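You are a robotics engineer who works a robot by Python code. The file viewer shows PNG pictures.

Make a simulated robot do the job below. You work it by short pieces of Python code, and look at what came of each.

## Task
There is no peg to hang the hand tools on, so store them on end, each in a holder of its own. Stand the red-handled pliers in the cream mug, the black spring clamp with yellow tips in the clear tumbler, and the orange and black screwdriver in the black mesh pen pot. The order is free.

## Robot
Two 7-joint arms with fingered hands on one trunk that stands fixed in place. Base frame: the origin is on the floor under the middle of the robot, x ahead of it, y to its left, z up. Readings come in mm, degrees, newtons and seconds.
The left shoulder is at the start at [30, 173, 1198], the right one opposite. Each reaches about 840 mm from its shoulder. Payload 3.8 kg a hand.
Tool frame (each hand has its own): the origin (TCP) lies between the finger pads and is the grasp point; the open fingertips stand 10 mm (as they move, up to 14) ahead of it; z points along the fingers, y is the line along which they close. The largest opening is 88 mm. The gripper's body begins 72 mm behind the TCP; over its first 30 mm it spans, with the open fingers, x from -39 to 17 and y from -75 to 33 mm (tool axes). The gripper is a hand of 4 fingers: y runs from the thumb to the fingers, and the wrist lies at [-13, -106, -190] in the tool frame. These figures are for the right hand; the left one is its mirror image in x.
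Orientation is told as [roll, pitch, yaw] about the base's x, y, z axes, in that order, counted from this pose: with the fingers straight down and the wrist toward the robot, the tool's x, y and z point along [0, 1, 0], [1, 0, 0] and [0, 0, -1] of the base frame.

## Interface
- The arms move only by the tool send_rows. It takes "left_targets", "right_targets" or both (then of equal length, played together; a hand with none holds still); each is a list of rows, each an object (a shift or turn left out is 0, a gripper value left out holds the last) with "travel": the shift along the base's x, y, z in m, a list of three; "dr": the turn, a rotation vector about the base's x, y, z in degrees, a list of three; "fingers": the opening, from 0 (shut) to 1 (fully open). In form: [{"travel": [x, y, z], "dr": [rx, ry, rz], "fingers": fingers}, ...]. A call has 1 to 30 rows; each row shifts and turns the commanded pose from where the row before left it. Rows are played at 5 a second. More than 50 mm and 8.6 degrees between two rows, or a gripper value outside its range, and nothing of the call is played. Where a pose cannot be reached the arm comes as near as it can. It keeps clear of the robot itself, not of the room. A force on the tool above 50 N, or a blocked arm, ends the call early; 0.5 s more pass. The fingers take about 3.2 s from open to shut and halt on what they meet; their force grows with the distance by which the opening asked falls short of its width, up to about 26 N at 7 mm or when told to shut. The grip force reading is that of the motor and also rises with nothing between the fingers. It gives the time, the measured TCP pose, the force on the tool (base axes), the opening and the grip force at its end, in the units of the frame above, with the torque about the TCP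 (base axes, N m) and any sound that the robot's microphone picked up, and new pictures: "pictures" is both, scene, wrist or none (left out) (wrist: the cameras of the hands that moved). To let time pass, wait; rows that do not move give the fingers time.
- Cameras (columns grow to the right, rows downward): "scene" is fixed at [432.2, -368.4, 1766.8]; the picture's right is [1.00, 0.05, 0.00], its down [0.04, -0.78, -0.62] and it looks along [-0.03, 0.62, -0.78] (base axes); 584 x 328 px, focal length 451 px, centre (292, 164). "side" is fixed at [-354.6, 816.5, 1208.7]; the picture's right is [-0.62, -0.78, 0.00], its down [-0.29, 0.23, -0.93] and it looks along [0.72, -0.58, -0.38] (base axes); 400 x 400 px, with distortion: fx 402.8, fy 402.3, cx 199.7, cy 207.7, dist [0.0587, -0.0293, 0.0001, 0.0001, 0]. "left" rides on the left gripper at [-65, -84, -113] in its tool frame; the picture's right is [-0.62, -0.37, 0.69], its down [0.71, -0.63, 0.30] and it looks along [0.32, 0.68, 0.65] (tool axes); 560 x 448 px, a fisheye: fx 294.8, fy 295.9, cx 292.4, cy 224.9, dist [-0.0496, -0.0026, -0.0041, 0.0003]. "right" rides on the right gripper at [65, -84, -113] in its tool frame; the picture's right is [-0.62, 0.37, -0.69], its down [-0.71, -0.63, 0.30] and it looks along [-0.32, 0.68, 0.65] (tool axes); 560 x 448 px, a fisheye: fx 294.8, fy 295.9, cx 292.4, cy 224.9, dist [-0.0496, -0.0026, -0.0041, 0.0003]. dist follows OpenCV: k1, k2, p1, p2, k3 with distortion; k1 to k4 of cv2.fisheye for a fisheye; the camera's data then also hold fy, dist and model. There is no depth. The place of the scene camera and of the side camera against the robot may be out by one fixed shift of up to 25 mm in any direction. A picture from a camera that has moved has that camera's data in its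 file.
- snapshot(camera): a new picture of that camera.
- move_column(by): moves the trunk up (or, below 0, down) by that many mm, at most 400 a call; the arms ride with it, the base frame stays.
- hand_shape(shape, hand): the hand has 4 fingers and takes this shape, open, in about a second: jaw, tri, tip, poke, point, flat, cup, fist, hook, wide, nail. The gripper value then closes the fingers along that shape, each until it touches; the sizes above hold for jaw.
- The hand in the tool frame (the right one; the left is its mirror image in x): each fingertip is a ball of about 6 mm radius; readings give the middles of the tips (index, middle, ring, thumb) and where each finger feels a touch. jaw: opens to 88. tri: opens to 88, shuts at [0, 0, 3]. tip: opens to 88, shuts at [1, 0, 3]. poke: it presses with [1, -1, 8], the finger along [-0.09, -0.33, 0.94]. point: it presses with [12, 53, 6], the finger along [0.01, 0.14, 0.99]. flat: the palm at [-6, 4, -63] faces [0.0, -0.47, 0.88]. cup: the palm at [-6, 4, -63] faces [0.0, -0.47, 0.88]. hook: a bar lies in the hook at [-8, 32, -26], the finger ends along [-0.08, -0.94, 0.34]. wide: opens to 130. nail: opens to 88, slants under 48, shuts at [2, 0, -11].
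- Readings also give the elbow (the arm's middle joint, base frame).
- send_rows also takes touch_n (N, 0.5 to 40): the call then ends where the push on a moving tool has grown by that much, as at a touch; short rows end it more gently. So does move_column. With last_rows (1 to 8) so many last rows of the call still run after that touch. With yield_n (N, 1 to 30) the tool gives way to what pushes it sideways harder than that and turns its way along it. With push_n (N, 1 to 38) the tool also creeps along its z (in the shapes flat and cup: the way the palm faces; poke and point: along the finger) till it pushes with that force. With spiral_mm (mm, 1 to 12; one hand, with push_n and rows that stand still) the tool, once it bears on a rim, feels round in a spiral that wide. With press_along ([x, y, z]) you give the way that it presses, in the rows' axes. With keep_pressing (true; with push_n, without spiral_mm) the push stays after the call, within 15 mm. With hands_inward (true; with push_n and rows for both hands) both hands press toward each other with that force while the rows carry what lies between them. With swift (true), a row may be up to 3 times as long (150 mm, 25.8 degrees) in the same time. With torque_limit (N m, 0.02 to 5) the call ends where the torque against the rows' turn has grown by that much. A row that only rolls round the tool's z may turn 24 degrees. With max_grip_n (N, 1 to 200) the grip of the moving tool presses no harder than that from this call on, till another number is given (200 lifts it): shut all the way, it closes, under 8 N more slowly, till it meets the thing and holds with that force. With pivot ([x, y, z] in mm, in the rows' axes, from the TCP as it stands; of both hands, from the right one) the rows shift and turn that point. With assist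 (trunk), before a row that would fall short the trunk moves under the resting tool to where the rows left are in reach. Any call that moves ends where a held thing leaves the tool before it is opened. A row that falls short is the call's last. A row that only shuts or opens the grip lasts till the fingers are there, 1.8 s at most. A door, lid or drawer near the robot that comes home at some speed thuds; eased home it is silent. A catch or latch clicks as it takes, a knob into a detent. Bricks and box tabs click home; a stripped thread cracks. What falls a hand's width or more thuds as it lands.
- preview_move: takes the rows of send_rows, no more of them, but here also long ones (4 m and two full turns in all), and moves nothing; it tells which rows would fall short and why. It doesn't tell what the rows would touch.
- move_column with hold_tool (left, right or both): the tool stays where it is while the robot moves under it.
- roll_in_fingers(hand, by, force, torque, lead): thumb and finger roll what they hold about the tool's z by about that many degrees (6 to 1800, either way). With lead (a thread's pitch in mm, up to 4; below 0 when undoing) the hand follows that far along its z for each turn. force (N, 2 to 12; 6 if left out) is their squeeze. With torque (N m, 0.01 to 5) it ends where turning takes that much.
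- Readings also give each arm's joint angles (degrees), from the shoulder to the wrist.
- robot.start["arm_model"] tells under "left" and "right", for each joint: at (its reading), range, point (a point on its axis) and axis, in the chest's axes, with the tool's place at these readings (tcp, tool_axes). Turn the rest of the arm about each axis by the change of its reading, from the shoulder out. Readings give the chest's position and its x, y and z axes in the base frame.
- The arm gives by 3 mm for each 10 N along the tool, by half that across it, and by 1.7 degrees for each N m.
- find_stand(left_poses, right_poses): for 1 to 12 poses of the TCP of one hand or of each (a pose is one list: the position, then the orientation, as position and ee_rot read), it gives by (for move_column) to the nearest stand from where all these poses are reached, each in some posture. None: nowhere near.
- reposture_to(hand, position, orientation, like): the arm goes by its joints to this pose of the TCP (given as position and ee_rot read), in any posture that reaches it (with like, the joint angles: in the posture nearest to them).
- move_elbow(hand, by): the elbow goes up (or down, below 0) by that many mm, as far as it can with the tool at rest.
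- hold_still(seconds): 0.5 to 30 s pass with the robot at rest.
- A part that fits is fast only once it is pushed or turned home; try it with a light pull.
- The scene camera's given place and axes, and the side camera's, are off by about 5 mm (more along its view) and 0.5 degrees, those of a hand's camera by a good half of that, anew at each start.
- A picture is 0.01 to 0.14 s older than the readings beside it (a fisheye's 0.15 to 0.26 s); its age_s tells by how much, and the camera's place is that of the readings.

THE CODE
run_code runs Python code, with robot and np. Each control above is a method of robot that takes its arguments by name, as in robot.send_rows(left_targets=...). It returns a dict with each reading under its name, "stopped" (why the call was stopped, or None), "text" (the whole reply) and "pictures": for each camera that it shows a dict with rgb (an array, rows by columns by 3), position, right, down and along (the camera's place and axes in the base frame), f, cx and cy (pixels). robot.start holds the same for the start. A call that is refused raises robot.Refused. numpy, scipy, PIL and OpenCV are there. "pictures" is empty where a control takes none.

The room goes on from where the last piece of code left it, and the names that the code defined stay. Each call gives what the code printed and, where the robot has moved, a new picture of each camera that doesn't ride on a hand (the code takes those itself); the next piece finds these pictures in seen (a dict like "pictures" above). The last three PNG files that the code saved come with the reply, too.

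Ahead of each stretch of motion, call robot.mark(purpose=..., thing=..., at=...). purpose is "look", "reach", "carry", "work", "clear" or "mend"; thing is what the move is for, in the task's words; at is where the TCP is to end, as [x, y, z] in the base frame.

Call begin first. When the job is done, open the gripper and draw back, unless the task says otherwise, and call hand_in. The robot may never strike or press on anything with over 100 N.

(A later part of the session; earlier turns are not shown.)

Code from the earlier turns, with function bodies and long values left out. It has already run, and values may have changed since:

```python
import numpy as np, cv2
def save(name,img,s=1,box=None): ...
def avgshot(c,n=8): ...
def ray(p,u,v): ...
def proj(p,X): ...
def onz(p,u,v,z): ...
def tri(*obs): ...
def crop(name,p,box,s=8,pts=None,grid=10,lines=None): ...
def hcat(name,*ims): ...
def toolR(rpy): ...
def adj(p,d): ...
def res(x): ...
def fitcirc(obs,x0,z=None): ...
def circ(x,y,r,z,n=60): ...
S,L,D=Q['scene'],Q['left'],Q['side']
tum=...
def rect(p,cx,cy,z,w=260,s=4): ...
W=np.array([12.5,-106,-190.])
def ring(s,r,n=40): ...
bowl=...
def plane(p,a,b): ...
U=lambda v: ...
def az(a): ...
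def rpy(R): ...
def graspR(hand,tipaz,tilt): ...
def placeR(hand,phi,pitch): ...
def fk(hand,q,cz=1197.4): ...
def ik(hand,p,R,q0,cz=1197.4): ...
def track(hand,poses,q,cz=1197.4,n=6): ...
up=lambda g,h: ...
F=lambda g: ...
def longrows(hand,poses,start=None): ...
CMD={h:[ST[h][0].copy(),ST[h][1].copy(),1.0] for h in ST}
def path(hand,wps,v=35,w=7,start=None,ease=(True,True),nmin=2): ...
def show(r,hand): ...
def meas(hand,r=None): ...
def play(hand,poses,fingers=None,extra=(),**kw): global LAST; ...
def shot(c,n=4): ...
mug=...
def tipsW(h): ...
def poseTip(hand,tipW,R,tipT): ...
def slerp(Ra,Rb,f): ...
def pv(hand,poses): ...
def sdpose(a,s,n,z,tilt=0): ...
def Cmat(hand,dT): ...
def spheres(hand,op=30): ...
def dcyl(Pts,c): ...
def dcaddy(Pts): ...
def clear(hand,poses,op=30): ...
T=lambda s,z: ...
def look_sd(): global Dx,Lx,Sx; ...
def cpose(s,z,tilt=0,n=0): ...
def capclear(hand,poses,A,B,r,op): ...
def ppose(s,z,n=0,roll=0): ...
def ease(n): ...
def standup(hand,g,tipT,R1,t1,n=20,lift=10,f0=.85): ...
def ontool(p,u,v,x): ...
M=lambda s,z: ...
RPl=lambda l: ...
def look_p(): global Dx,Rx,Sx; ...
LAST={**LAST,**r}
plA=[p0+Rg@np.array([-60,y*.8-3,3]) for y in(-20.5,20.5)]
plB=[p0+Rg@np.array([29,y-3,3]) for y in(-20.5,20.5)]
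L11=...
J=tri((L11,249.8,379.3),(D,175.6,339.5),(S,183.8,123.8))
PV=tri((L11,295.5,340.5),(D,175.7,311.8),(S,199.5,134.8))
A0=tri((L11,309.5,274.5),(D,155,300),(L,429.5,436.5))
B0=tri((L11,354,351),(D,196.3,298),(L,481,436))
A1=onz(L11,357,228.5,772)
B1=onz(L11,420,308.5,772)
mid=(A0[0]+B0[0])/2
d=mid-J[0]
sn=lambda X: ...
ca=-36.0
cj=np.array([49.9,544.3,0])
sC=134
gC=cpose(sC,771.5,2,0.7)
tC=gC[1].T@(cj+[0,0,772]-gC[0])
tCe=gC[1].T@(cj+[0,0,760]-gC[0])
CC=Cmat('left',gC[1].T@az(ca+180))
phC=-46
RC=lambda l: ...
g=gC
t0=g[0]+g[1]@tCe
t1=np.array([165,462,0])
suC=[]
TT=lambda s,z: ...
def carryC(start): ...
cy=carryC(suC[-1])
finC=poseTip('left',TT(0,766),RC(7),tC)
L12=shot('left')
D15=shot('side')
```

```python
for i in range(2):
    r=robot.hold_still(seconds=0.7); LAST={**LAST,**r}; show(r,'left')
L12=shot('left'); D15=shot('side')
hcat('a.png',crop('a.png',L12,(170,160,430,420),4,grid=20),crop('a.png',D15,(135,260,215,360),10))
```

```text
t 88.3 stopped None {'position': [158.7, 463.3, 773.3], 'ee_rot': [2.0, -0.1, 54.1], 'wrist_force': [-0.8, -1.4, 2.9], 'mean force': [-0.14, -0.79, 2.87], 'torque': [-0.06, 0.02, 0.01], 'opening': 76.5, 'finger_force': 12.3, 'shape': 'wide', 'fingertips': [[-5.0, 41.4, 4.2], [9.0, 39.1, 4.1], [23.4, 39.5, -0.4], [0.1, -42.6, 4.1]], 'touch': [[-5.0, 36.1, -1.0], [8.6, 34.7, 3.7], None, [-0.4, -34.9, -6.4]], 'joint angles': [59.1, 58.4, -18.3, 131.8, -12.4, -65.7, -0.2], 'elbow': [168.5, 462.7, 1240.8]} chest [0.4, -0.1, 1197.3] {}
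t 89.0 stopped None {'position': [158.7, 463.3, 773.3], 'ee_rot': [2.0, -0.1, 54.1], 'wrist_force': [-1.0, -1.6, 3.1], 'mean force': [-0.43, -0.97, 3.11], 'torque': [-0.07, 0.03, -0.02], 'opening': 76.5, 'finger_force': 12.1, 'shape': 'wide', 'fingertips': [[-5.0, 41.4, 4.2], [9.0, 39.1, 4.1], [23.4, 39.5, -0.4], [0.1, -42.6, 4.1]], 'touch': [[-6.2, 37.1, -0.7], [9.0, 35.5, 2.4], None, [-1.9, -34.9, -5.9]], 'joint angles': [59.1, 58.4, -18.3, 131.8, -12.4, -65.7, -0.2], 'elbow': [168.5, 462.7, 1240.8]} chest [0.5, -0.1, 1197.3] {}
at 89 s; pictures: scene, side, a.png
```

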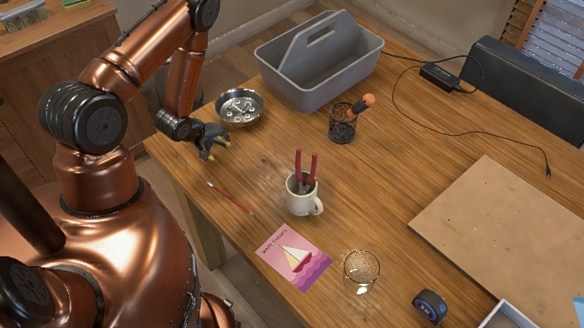

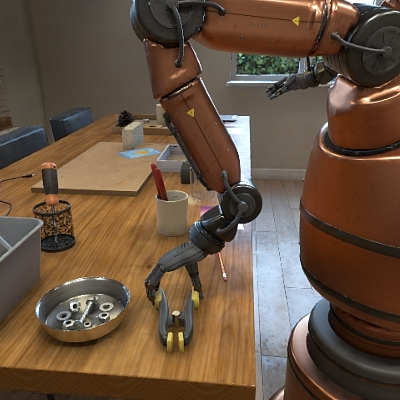

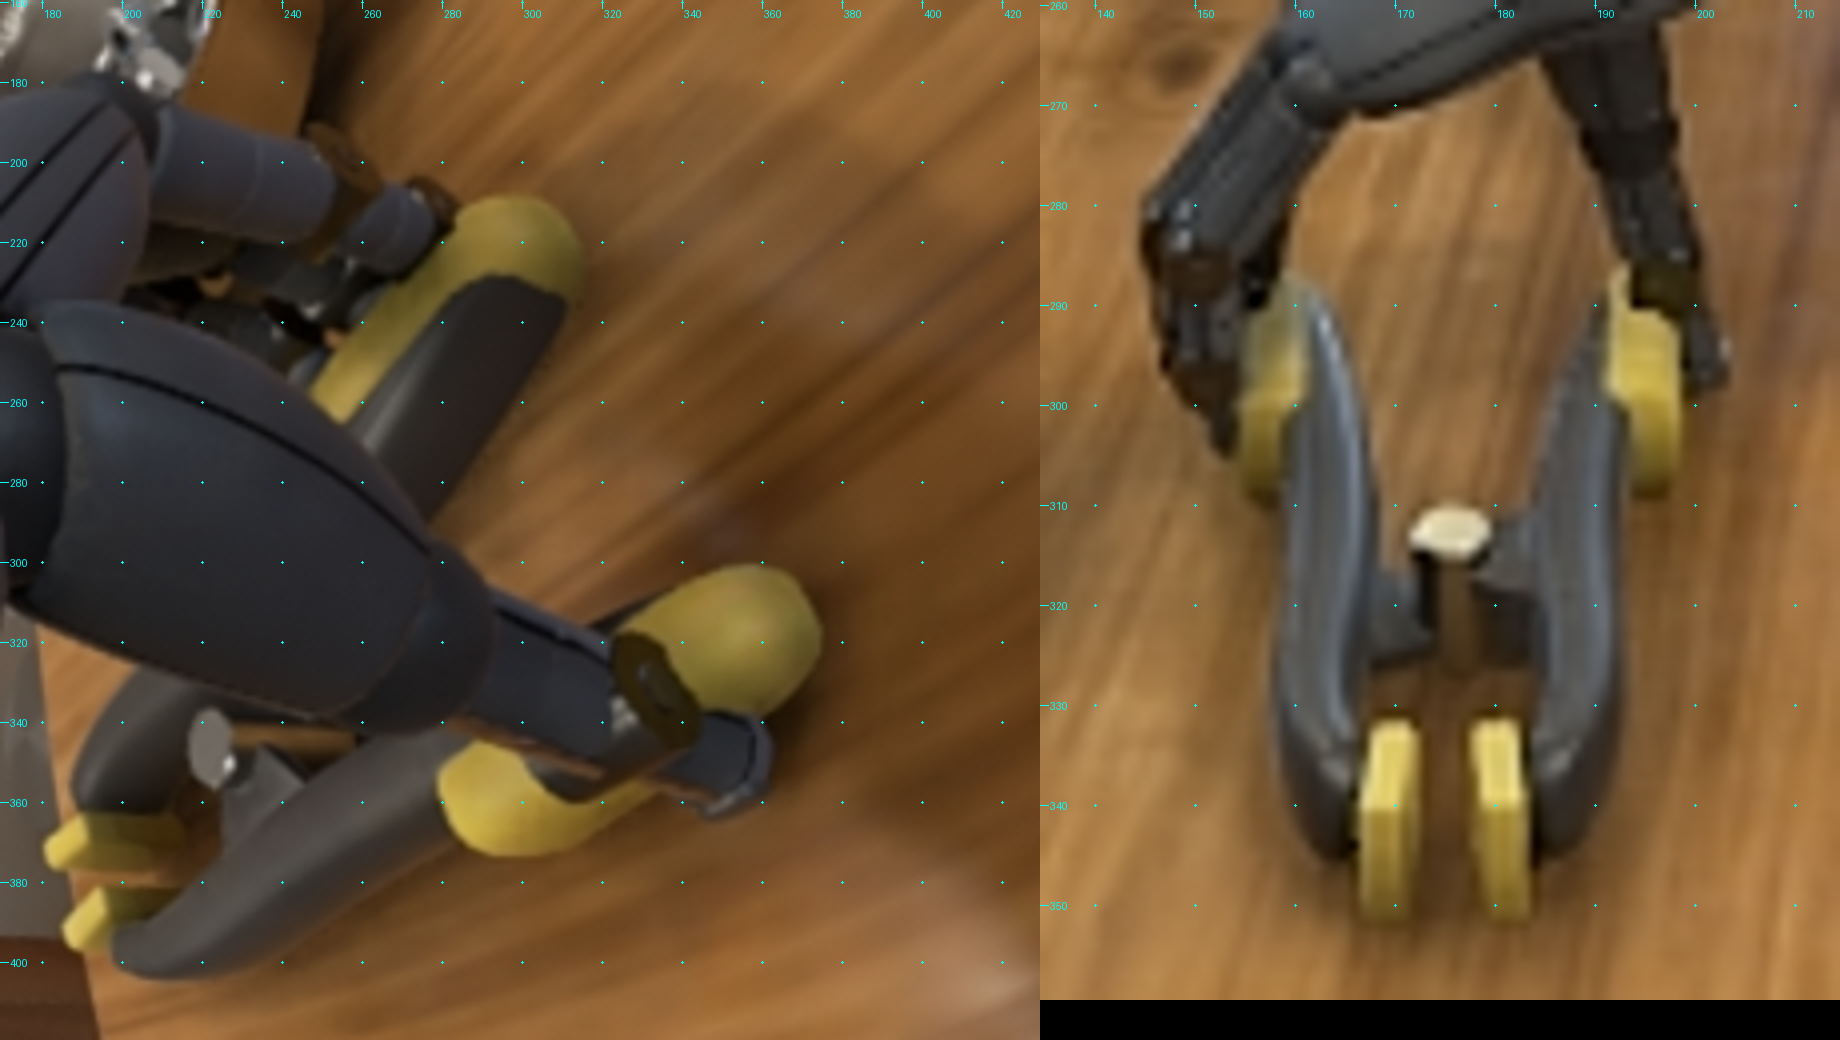

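```python
tCe=tCe+[2.0,1.5,0.7]; tC=tC+[2.0,1.5,0.7]
g=gC; t0=g[0]+g[1]@tCe; suC=[]
for f in ease(18):
    tk=t0+(t1-t0)*f; tk[2]=np.interp(f,[0,.08,.6,.85,1],[t0[2],759.3,760.3,763,772])
    suC.append(poseTip('left',tk,slerp(g[1],RC(3),f),tCe))
robot.mark(purpose='carry',thing='black spring clamp with yellow tips',at=list(map(float,finC[0].round())))
r=play('left',suC[:3],extra=[{},{},{}])
L13=shot('left'); D16=shot('side')
hcat('a.png',crop('a.png',L13,(170,160,430,420),4,grid=20),crop('a.png',D16,(135,250,215,355),10))
```

```text
t 91.4 stopped None {'position': [168.3, 455.0, 796.5], 'ee_rot': [-8.9, 0.9, 52.9], 'wrist_force': [0.2, -0.7, 0.8], 'mean force': [0.2, -0.14, -0.33], 'torque': [-0.01, 0.0, 0.06], 'opening': 74.8, 'finger_force': 12.1, 'shape': 'wide', 'fingertips': [[-4.8, 41.7, 4.5], [9.0, 39.1, 4.1], [22.9, 36.6, 0.1], [0.7, -41.3, 3.1]], 'touch': [[-6.4, 37.1, 0.7], [8.3, 35.2, 3.8], [21.7, 32.9, 0.2], [-1.1, -36.3, -2.2]], 'joint angles': [65.0, 52.7, -17.2, 133.2, -28.1, -61.9, 8.3], 'elbow': [138.2, 470.3, 1266.5]} chest [0.6, 0.3, 1197.3] {"left joints allow a turn about the tool's z of": [310.0, -300.0]}
cmd [168.2 456.7 796.9] [-8.9  0.8 52.9]
at 91 s; pictures: scene, side, a.png
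```

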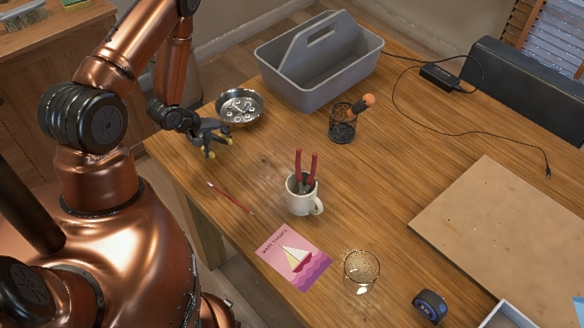

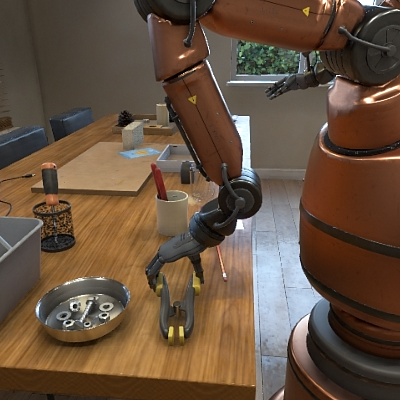

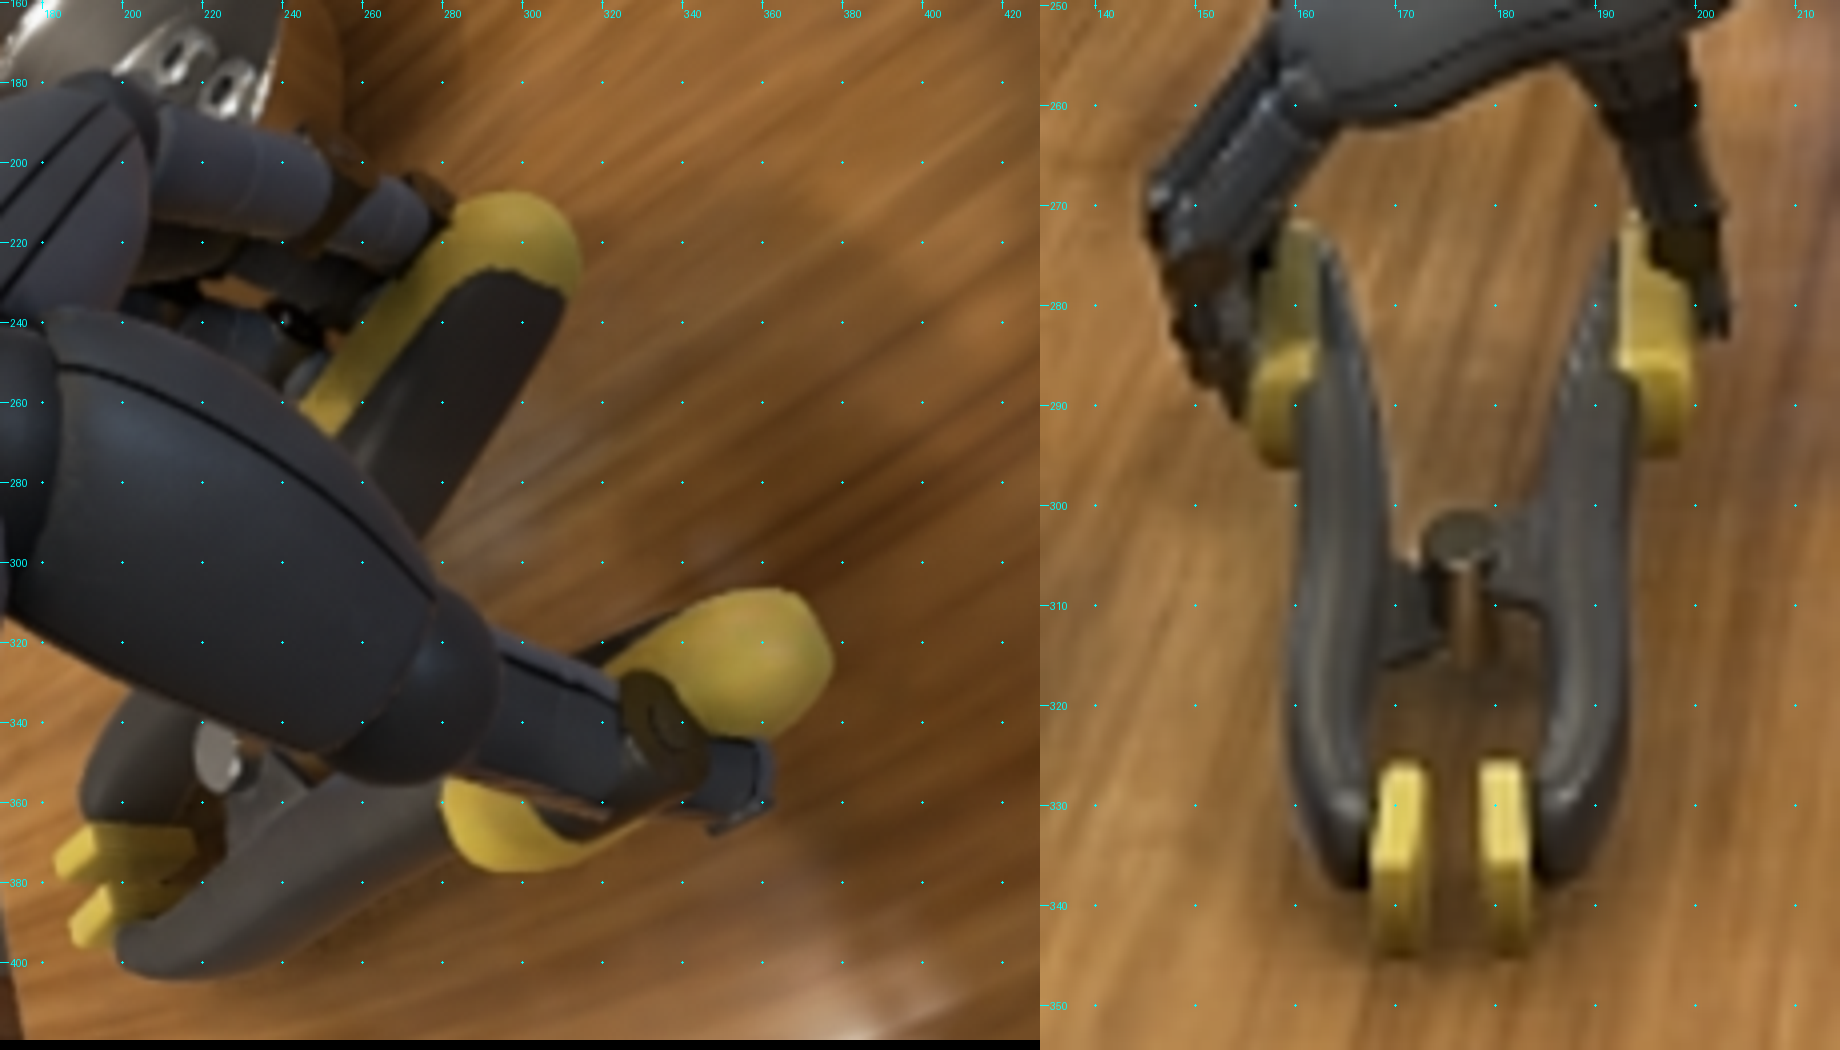

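```python
for i in range(2):
    r=robot.hold_still(seconds=0.8); LAST={**LAST,**r}; show(r,'left')
L14=shot('left'); D17=shot('side')
hcat('a.png',crop('a.png',L13,(270,280,400,400),7,grid=20),crop('a.png',L14,(270,280,400,400),7,grid=20))
hcat('b.png',crop('b.png',D16,(135,250,215,355),10),crop('b.png',D17,(135,250,215,355),10))
```

```text
t 92.2 stopped None {'position': [168.3, 455.2, 796.5], 'ee_rot': [-8.8, 0.8, 52.9], 'wrist_force': [-0.7, -0.4, -0.9], 'mean force': [0.02, -0.22, -0.39], 'torque': [-0.02, 0.0, 0.01], 'opening': 74.6, 'finger_force': 12.2, 'shape': 'wide', 'fingertips': [[-5.2, 42.3, 4.2], [9.0, 39.1, 4.1], [23.5, 37.6, -0.1], [-0.2, -43.3, 3.3]], 'touch': [[-6.5, 37.2, -0.9], [8.9, 35.5, 3.4], [21.7, 32.7, 0.7], [-0.7, -37.3, -2.4]], 'joint angles': [65.0, 52.7, -17.2, 133.2, -28.2, -62.0, 8.3], 'elbow': [138.2, 470.3, 1266.5]} chest [0.6, 0.3, 1197.3] {}
t 93.0 stopped None {'position': [168.4, 455.2, 796.6], 'ee_rot': [-9.0, 0.8, 52.8], 'wrist_force': [1.2, -0.1, -1.3], 'mean force': [0.1, 0.08, -0.53], 'torque': [-0.02, 0.0, -0.03], 'opening': 72.6, 'finger_force': 5.7, 'shape': 'wide', 'fingertips': [[-4.7, 43.2, 2.8], [9.2, 41.2, 3.8], [23.5, 39.5, -0.1], [1.6, -45.6, 2.7]], 'touch': [[-6.2, 39.5, -0.6], [9.2, 37.9, 3.3], [23.2, 32.8, 0.8], [-1.3, -40.8, -2.1]], 'joint angles': [65.0, 52.7, -17.2, 133.2, -28.2, -62.0, 8.3], 'elbow': [138.2, 470.3, 1266.5]} chest [0.6, 0.3, 1197.3] {}
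at 93 s; pictures: scene, side, a.png, b.png
```

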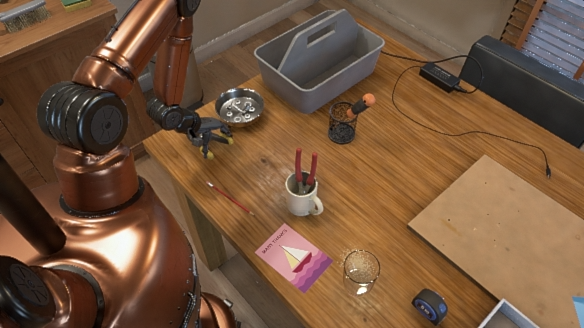

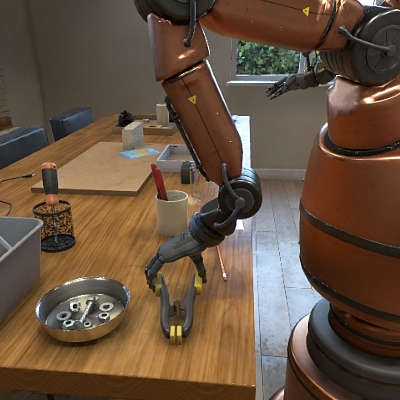

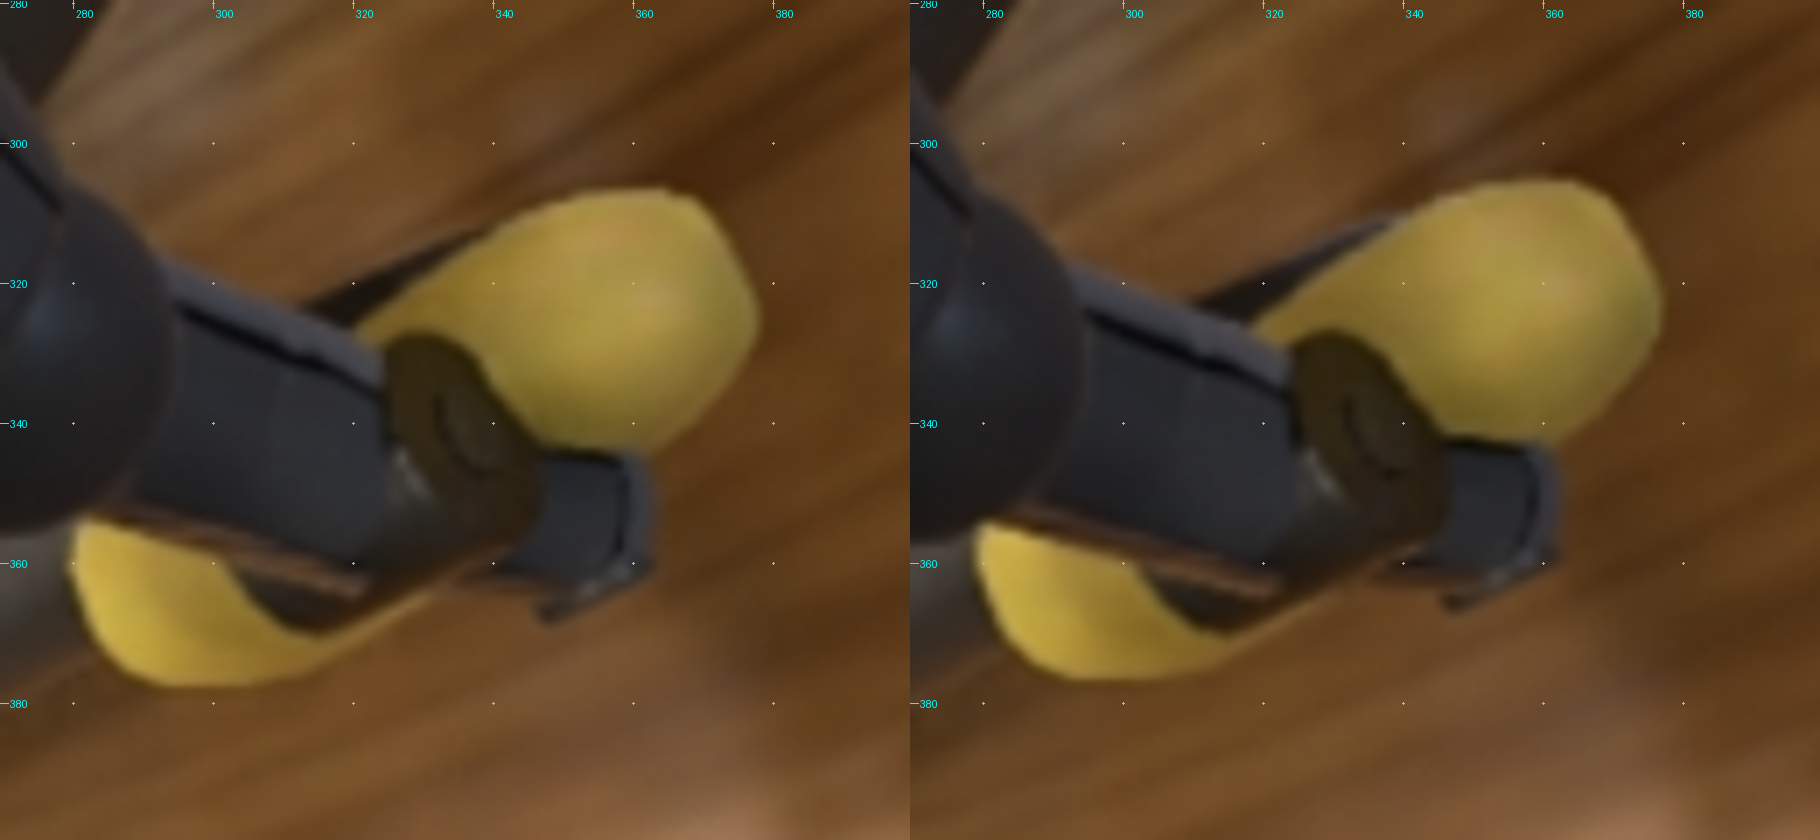

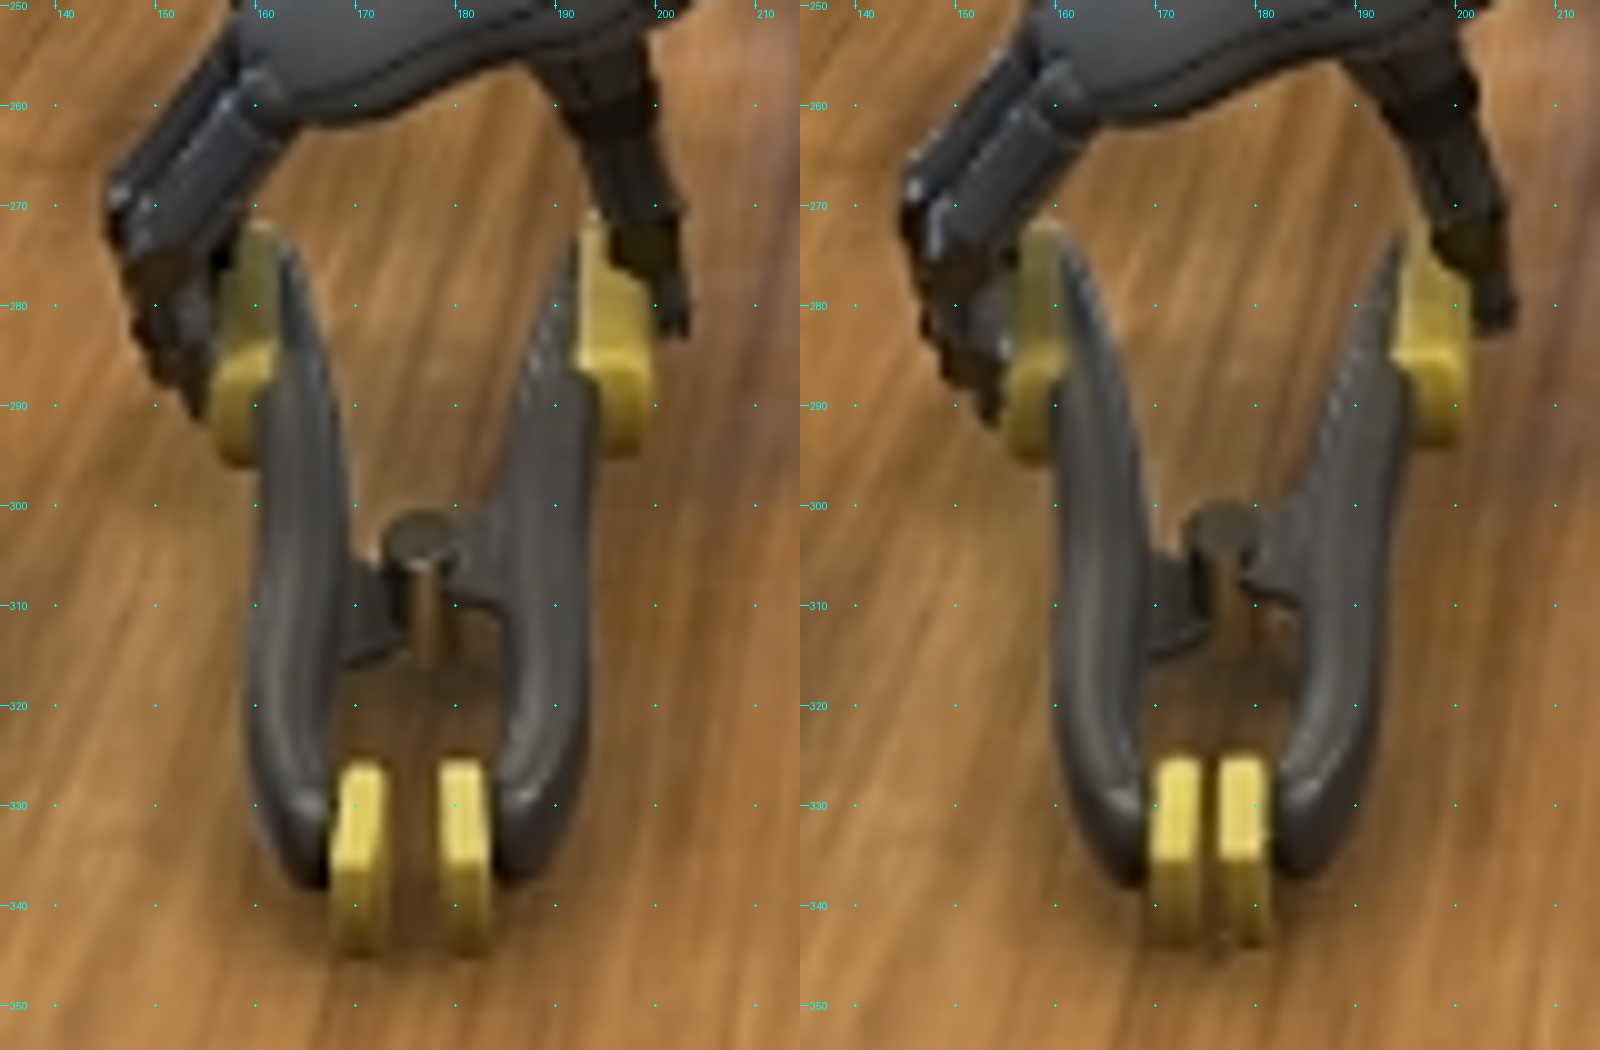

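```python
ims=[]
for i in range(3):
    r=robot.hold_still(seconds=0.8); LAST={**LAST,**r}; print(r['time'],[r.get('left_'+k) for k in('opening','finger_force','fingertips','touch','mean force')])
    ims.append((shot('left',2),shot('side',2)))
hcat('a.png',*[crop('a.png',i[0],(170,180,400,420),3,grid=20) for i in ims])
hcat('b.png',*[crop('b.png',i[1],(135,250,215,355),8) for i in ims])
```

```text
93.8 [73.7, 7.6, [[-4.4, 42.2, 3.8], [9.2, 41.2, 3.8], [23.2, 39.3, 0.7], [0.6, -43.6, 2.7]], [[-5.9, 38.6, -0.7], [8.0, 36.6, 2.9], [22.0, 33.4, 0.8], [-1.6, -38.1, -0.8]], [0.08, -0.03, -0.6]]
94.6 [74.7, 10.3, [[-4.4, 42.2, 3.8], [9.7, 39.9, 3.6], [23.2, 39.3, 0.7], [-1.3, -45.6, 1.9]], [[-6.3, 39.2, -1.2], [7.6, 36.1, 3.3], [22.4, 34.9, 1.2], [-0.3, -40.4, -6.0]], [0.18, -0.41, -0.18]]
95.4 [74.0, 5.6, [[-5.0, 41.3, 4.1], [9.1, 39.3, 4.1], [23.1, 37.6, 0.1], [0.1, -42.6, 2.1]], [[-6.7, 37.6, 1.2], [9.0, 35.2, 3.5], [23.1, 32.6, -1.0], [-1.0, -37.7, 0.2]], [0.3, -0.07, -0.41]]
at 95 s; pictures: scene, side, b.png
```

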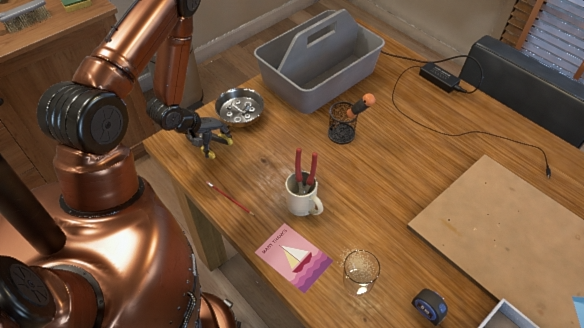

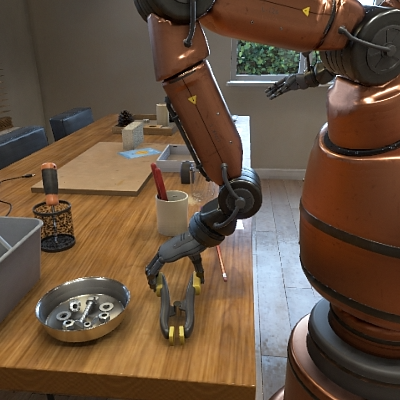

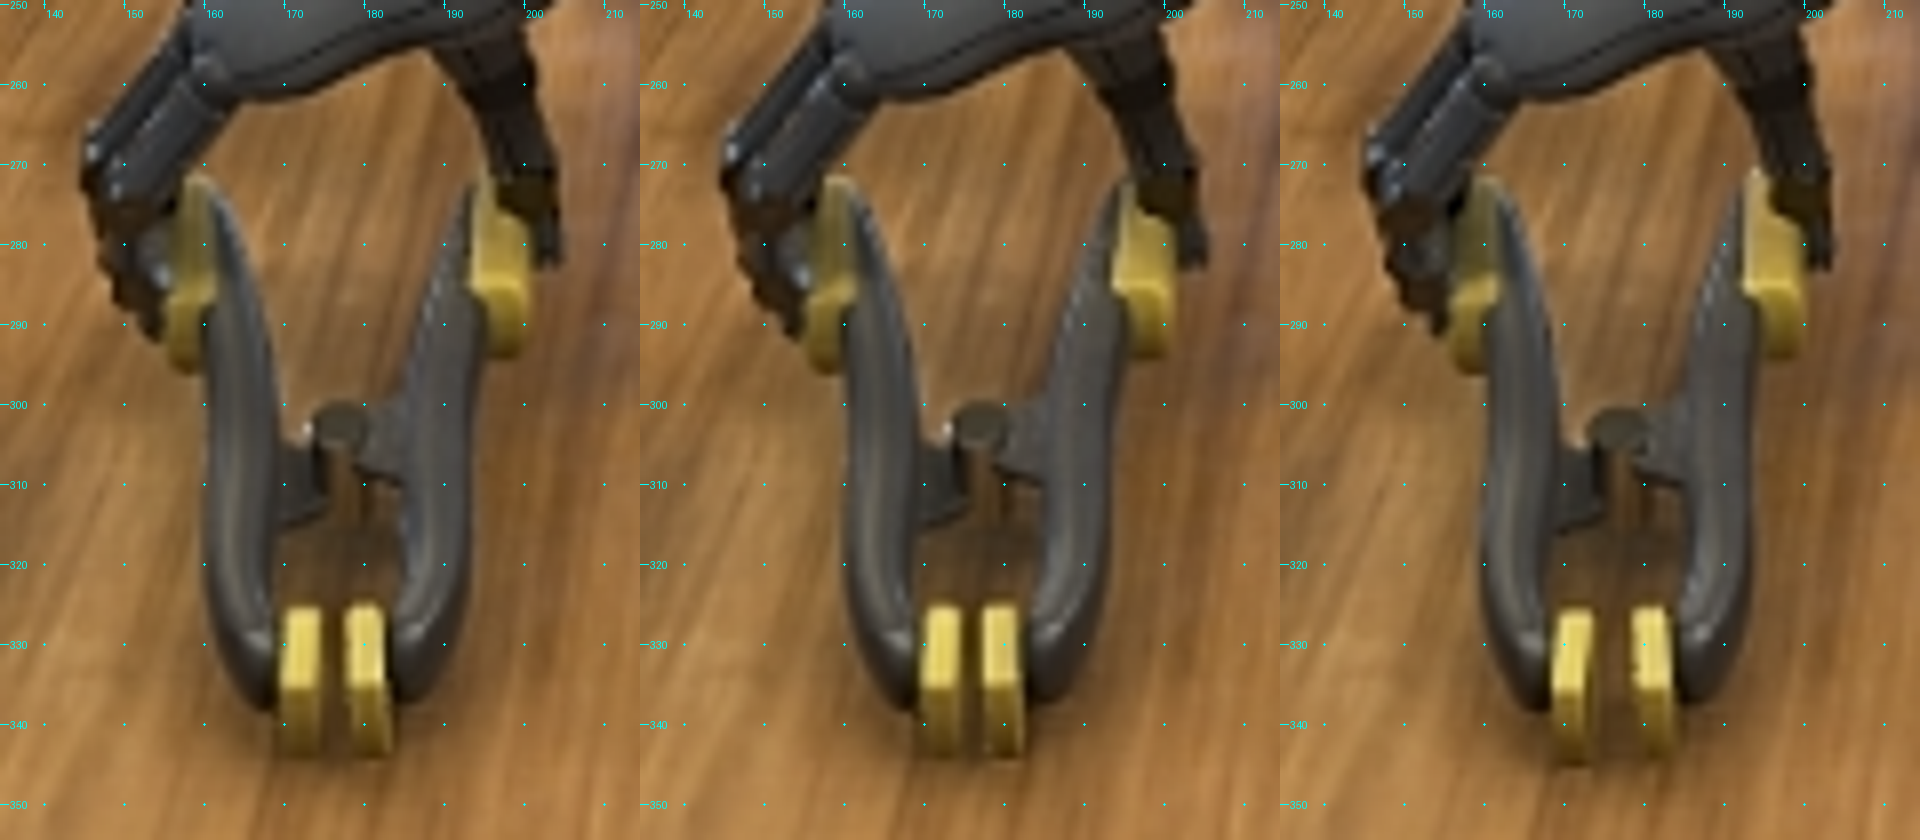

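```python
r=play('left',[],extra=[{},{},{}],max_grip_n=6)
ims=[]
for i in range(4):
    r=robot.hold_still(seconds=0.6); LAST={**LAST,**r}; print(r['time'],[r.get('left_'+k) for k in('opening','finger_force','fingertips','touch','mean force')])
    ims.append((shot('left',1),shot('side',1)))
hcat('b.png',*[crop('b.png',i[1],(135,250,215,355),6) for i in ims])
crop('a.png',ims[-1][0],(170,160,430,420),4,grid=20)
```

```text
t 96.2 stopped None {'position': [168.3, 455.2, 796.5], 'ee_rot': [-8.9, 0.8, 52.8], 'wrist_force': [-0.1, -0.7, -0.7], 'mean force': [0.03, 0.15, -0.76], 'torque': [0.0, 0.02, 0.0], 'opening': 73.4, 'finger_force': 6.1, 'shape': 'wide', 'fingertips': [[-5.6, 43.0, 2.7], [8.9, 40.3, 3.9], [23.3, 37.8, -0.4], [0.6, -46.4, 2.1]], 'touch': [[-6.4, 38.7, -0.2], [9.6, 36.1, 2.8], [23.2, 33.1, -0.4], [-0.9, -39.9, -3.4]], 'joint angles': [65.0, 52.7, -17.2, 133.2, -28.2, -62.0, 8.3], 'elbow': [138.2, 470.3, 1266.5]} chest [0.6, 0.3, 1197.3] {"left joints allow a turn about the tool's z of": [310.0, -300.0]}
cmd [168.2 456.7 796.9] [-8.9  0.8 52.9]
96.8 [73.4, 6.1, [[-5.6, 43.0, 2.7], [8.9, 40.3, 3.9], [23.3, 37.8, -0.4], [0.6, -46.4, 2.1]], [[-6.2, 39.8, 0.3], [9.3, 35.7, 3.6], [23.4, 32.5, 0.0], [-1.3, -40.2, -3.7]], [0.29, 0.34, -0.42]]
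97.4 [73.4, 6.3, [[-5.6, 43.0, 2.7], [8.9, 40.3, 3.9], [23.3, 37.8, -0.4], [0.6, -46.4, 2.1]], [[-7.1, 38.7, 0.1], [8.8, 36.0, 2.9], [23.0, 32.2, -0.3], [-0.7, -41.0, -2.8]], [-0.09, 0.08, -0.49]]
98.0 [73.4, 5.9, [[-5.6, 43.0, 2.7], [8.9, 40.3, 3.9], [23.3, 37.8, -0.4], [0.6, -46.4, 2.1]], [[-6.2, 38.9, 0.2], [9.4, 36.4, 3.2], [23.0, 33.1, 0.5], [-0.6, -40.6, -3.7]], [0.24, 0.63, -0.65]]
98.6 [73.4, 6.4, [[-5.6, 43.0, 2.7], [8.9, 40.3, 3.9], [23.3, 37.8, -0.4], [0.6, -46.4, 2.1]], [[-5.6, 39.3, 0.2], [8.9, 36.3, 2.4], [22.8, 32.8, 1.1], [-1.8, -41.1, -2.9]], [0.02, 0.31, -0.51]]
at 99 s; pictures: scene, side, b.png, a.png
```

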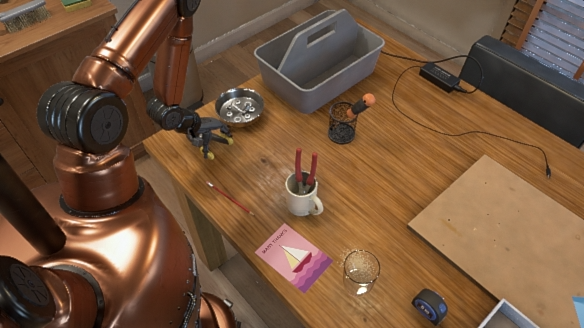

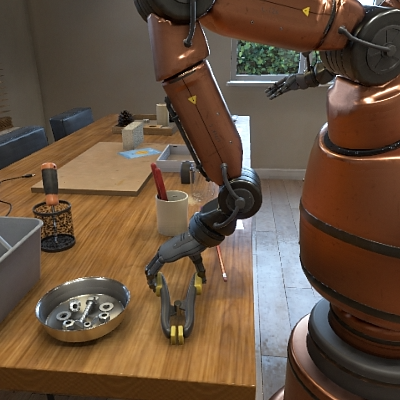

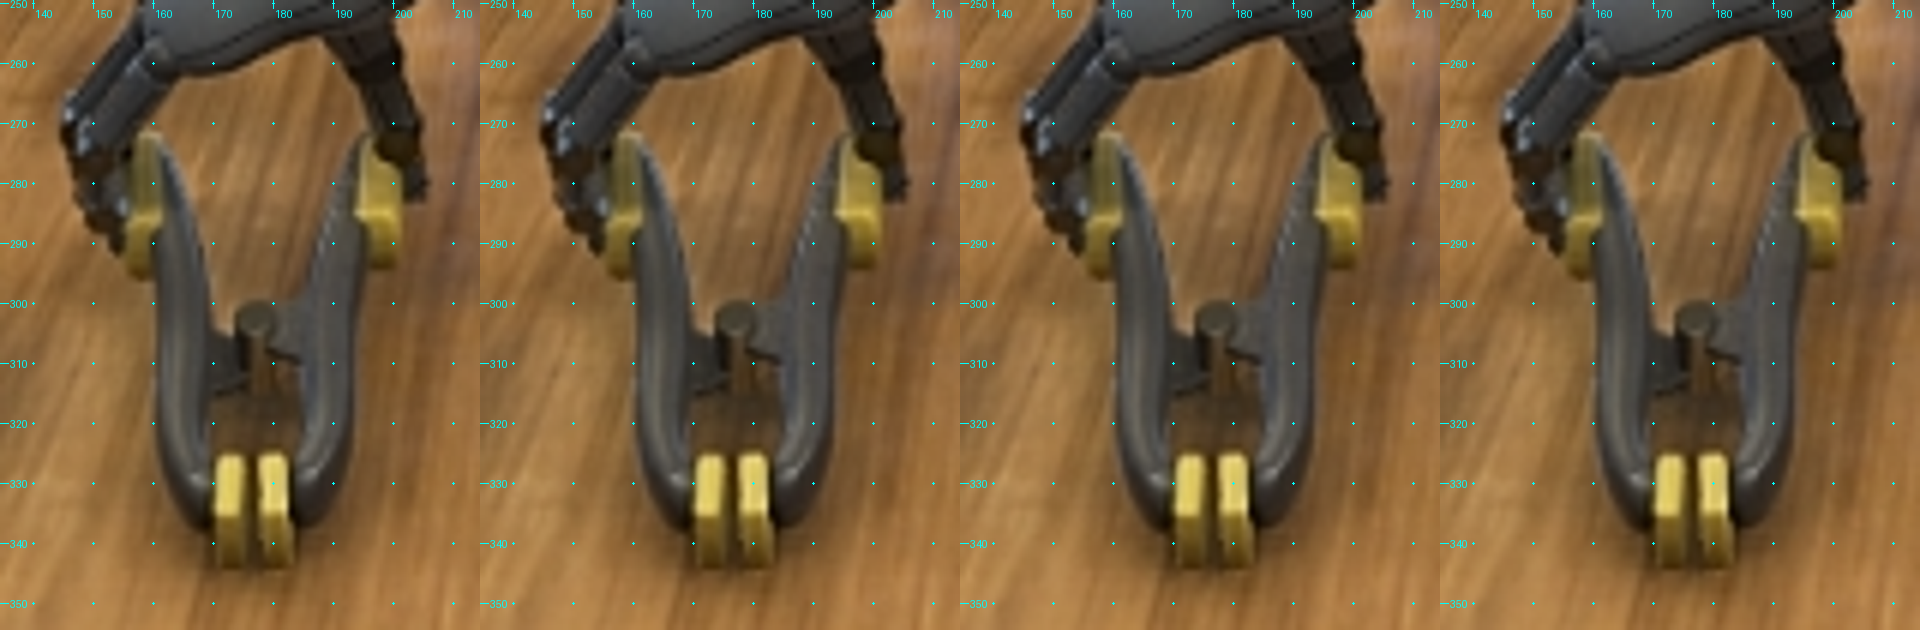

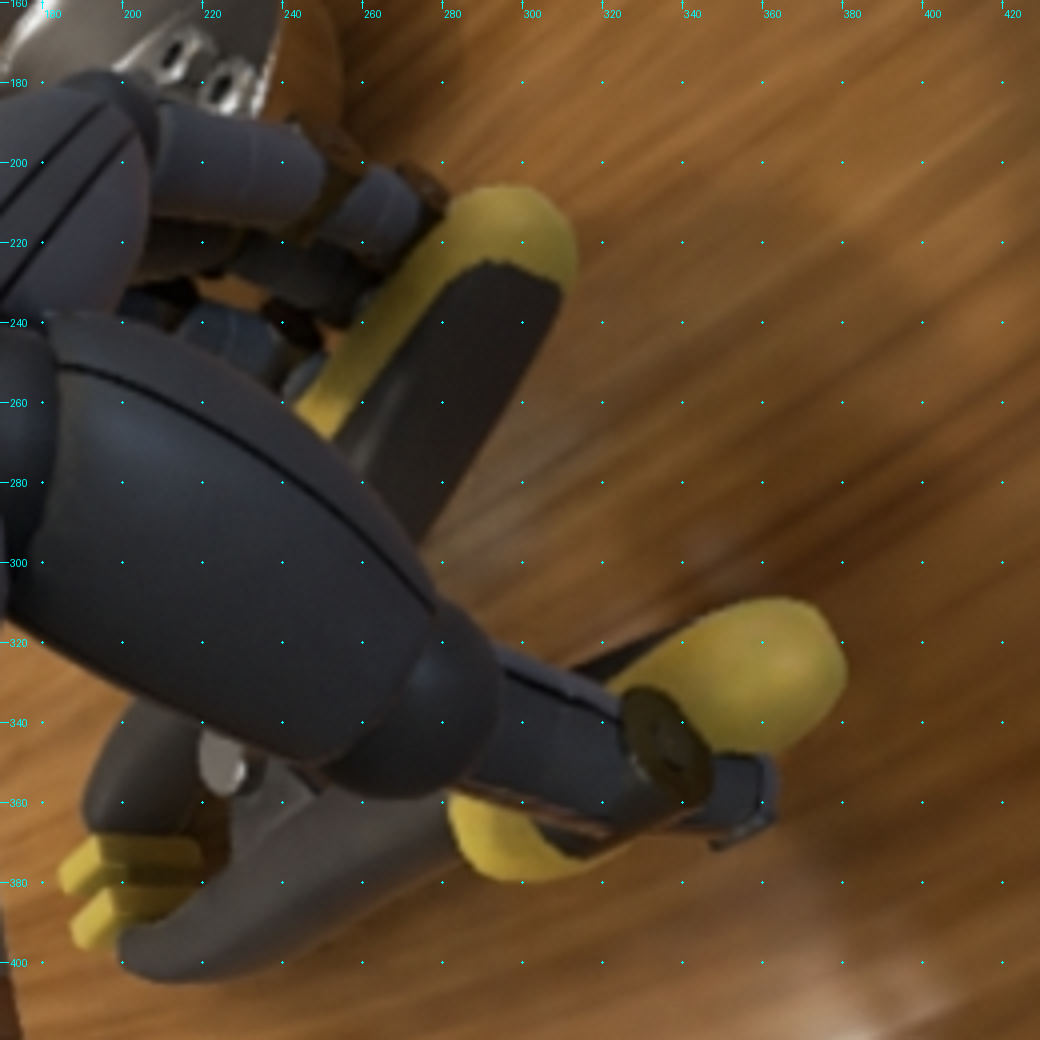

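```python
p,R=meas('left'); X=tri((ims[-1][0],187,385),(ims[-1][1],177,335.5)); print(X,R.T@(X[0]-p))
r=pv('left',suC[3:])
if 'every row is in reach' in r['text']:
    r=play('left',suC[3:],extra=[{},{},{}])
    L15=shot('left'); D18=shot('side'); S18=shot('scene')
    hcat('a.png',crop('a.png',L15,(170,160,430,420),4,grid=20),crop('a.png',D18,(120,190,240,320),7))
    crop('b.png',S18,(160,80,250,170),10)
```

```text
(array([ 58.2, 535.9, 782.3]), [1.5, 1.5]) [137.04791815  -2.06307219  -7.05350008]
every row is in reach
left fingertips at the last pose, as now bent (base frame): [[194.0, 491.0, 913.0], [192.0, 489.0, 899.0], [187.0, 492.0, 886.0], [129.0, 430.0, 907.0]]
t 102.3 stopped None {'position': [160.8, 464.3, 908.4], 'ee_rot': [-85.0, 0.0, 44.2], 'wrist_force': [0.4, -0.7, -1.1], 'mean force': [-0.03, -0.38, -0.75], 'torque': [0.02, 0.0, 0.02], 'opening': 73.4, 'finger_force': 5.8, 'shape': 'wide', 'fingertips': [[-5.6, 43.0, 2.7], [10.3, 40.3, 3.5], [23.2, 38.0, 0.5], [-0.4, -45.8, 2.1]], 'touch': [[-6.5, 38.2, -0.3], [8.8, 35.9, 2.7], [23.1, 32.3, -0.4], [-1.0, -40.7, -2.9]], 'joint angles': [93.6, 62.3, -8.5, 98.1, -103.5, -95.5, 84.5], 'elbow': [7.0, 496.1, 1204.3]} chest [0.5, 0.3, 1197.3] {"left joints allow a turn about the tool's z of": [80.0, -90.0]}
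cmd [161.  465.  908.5] [-85.   0.  44.]
at 102 s; pictures: scene, side, a.png, b.png
```

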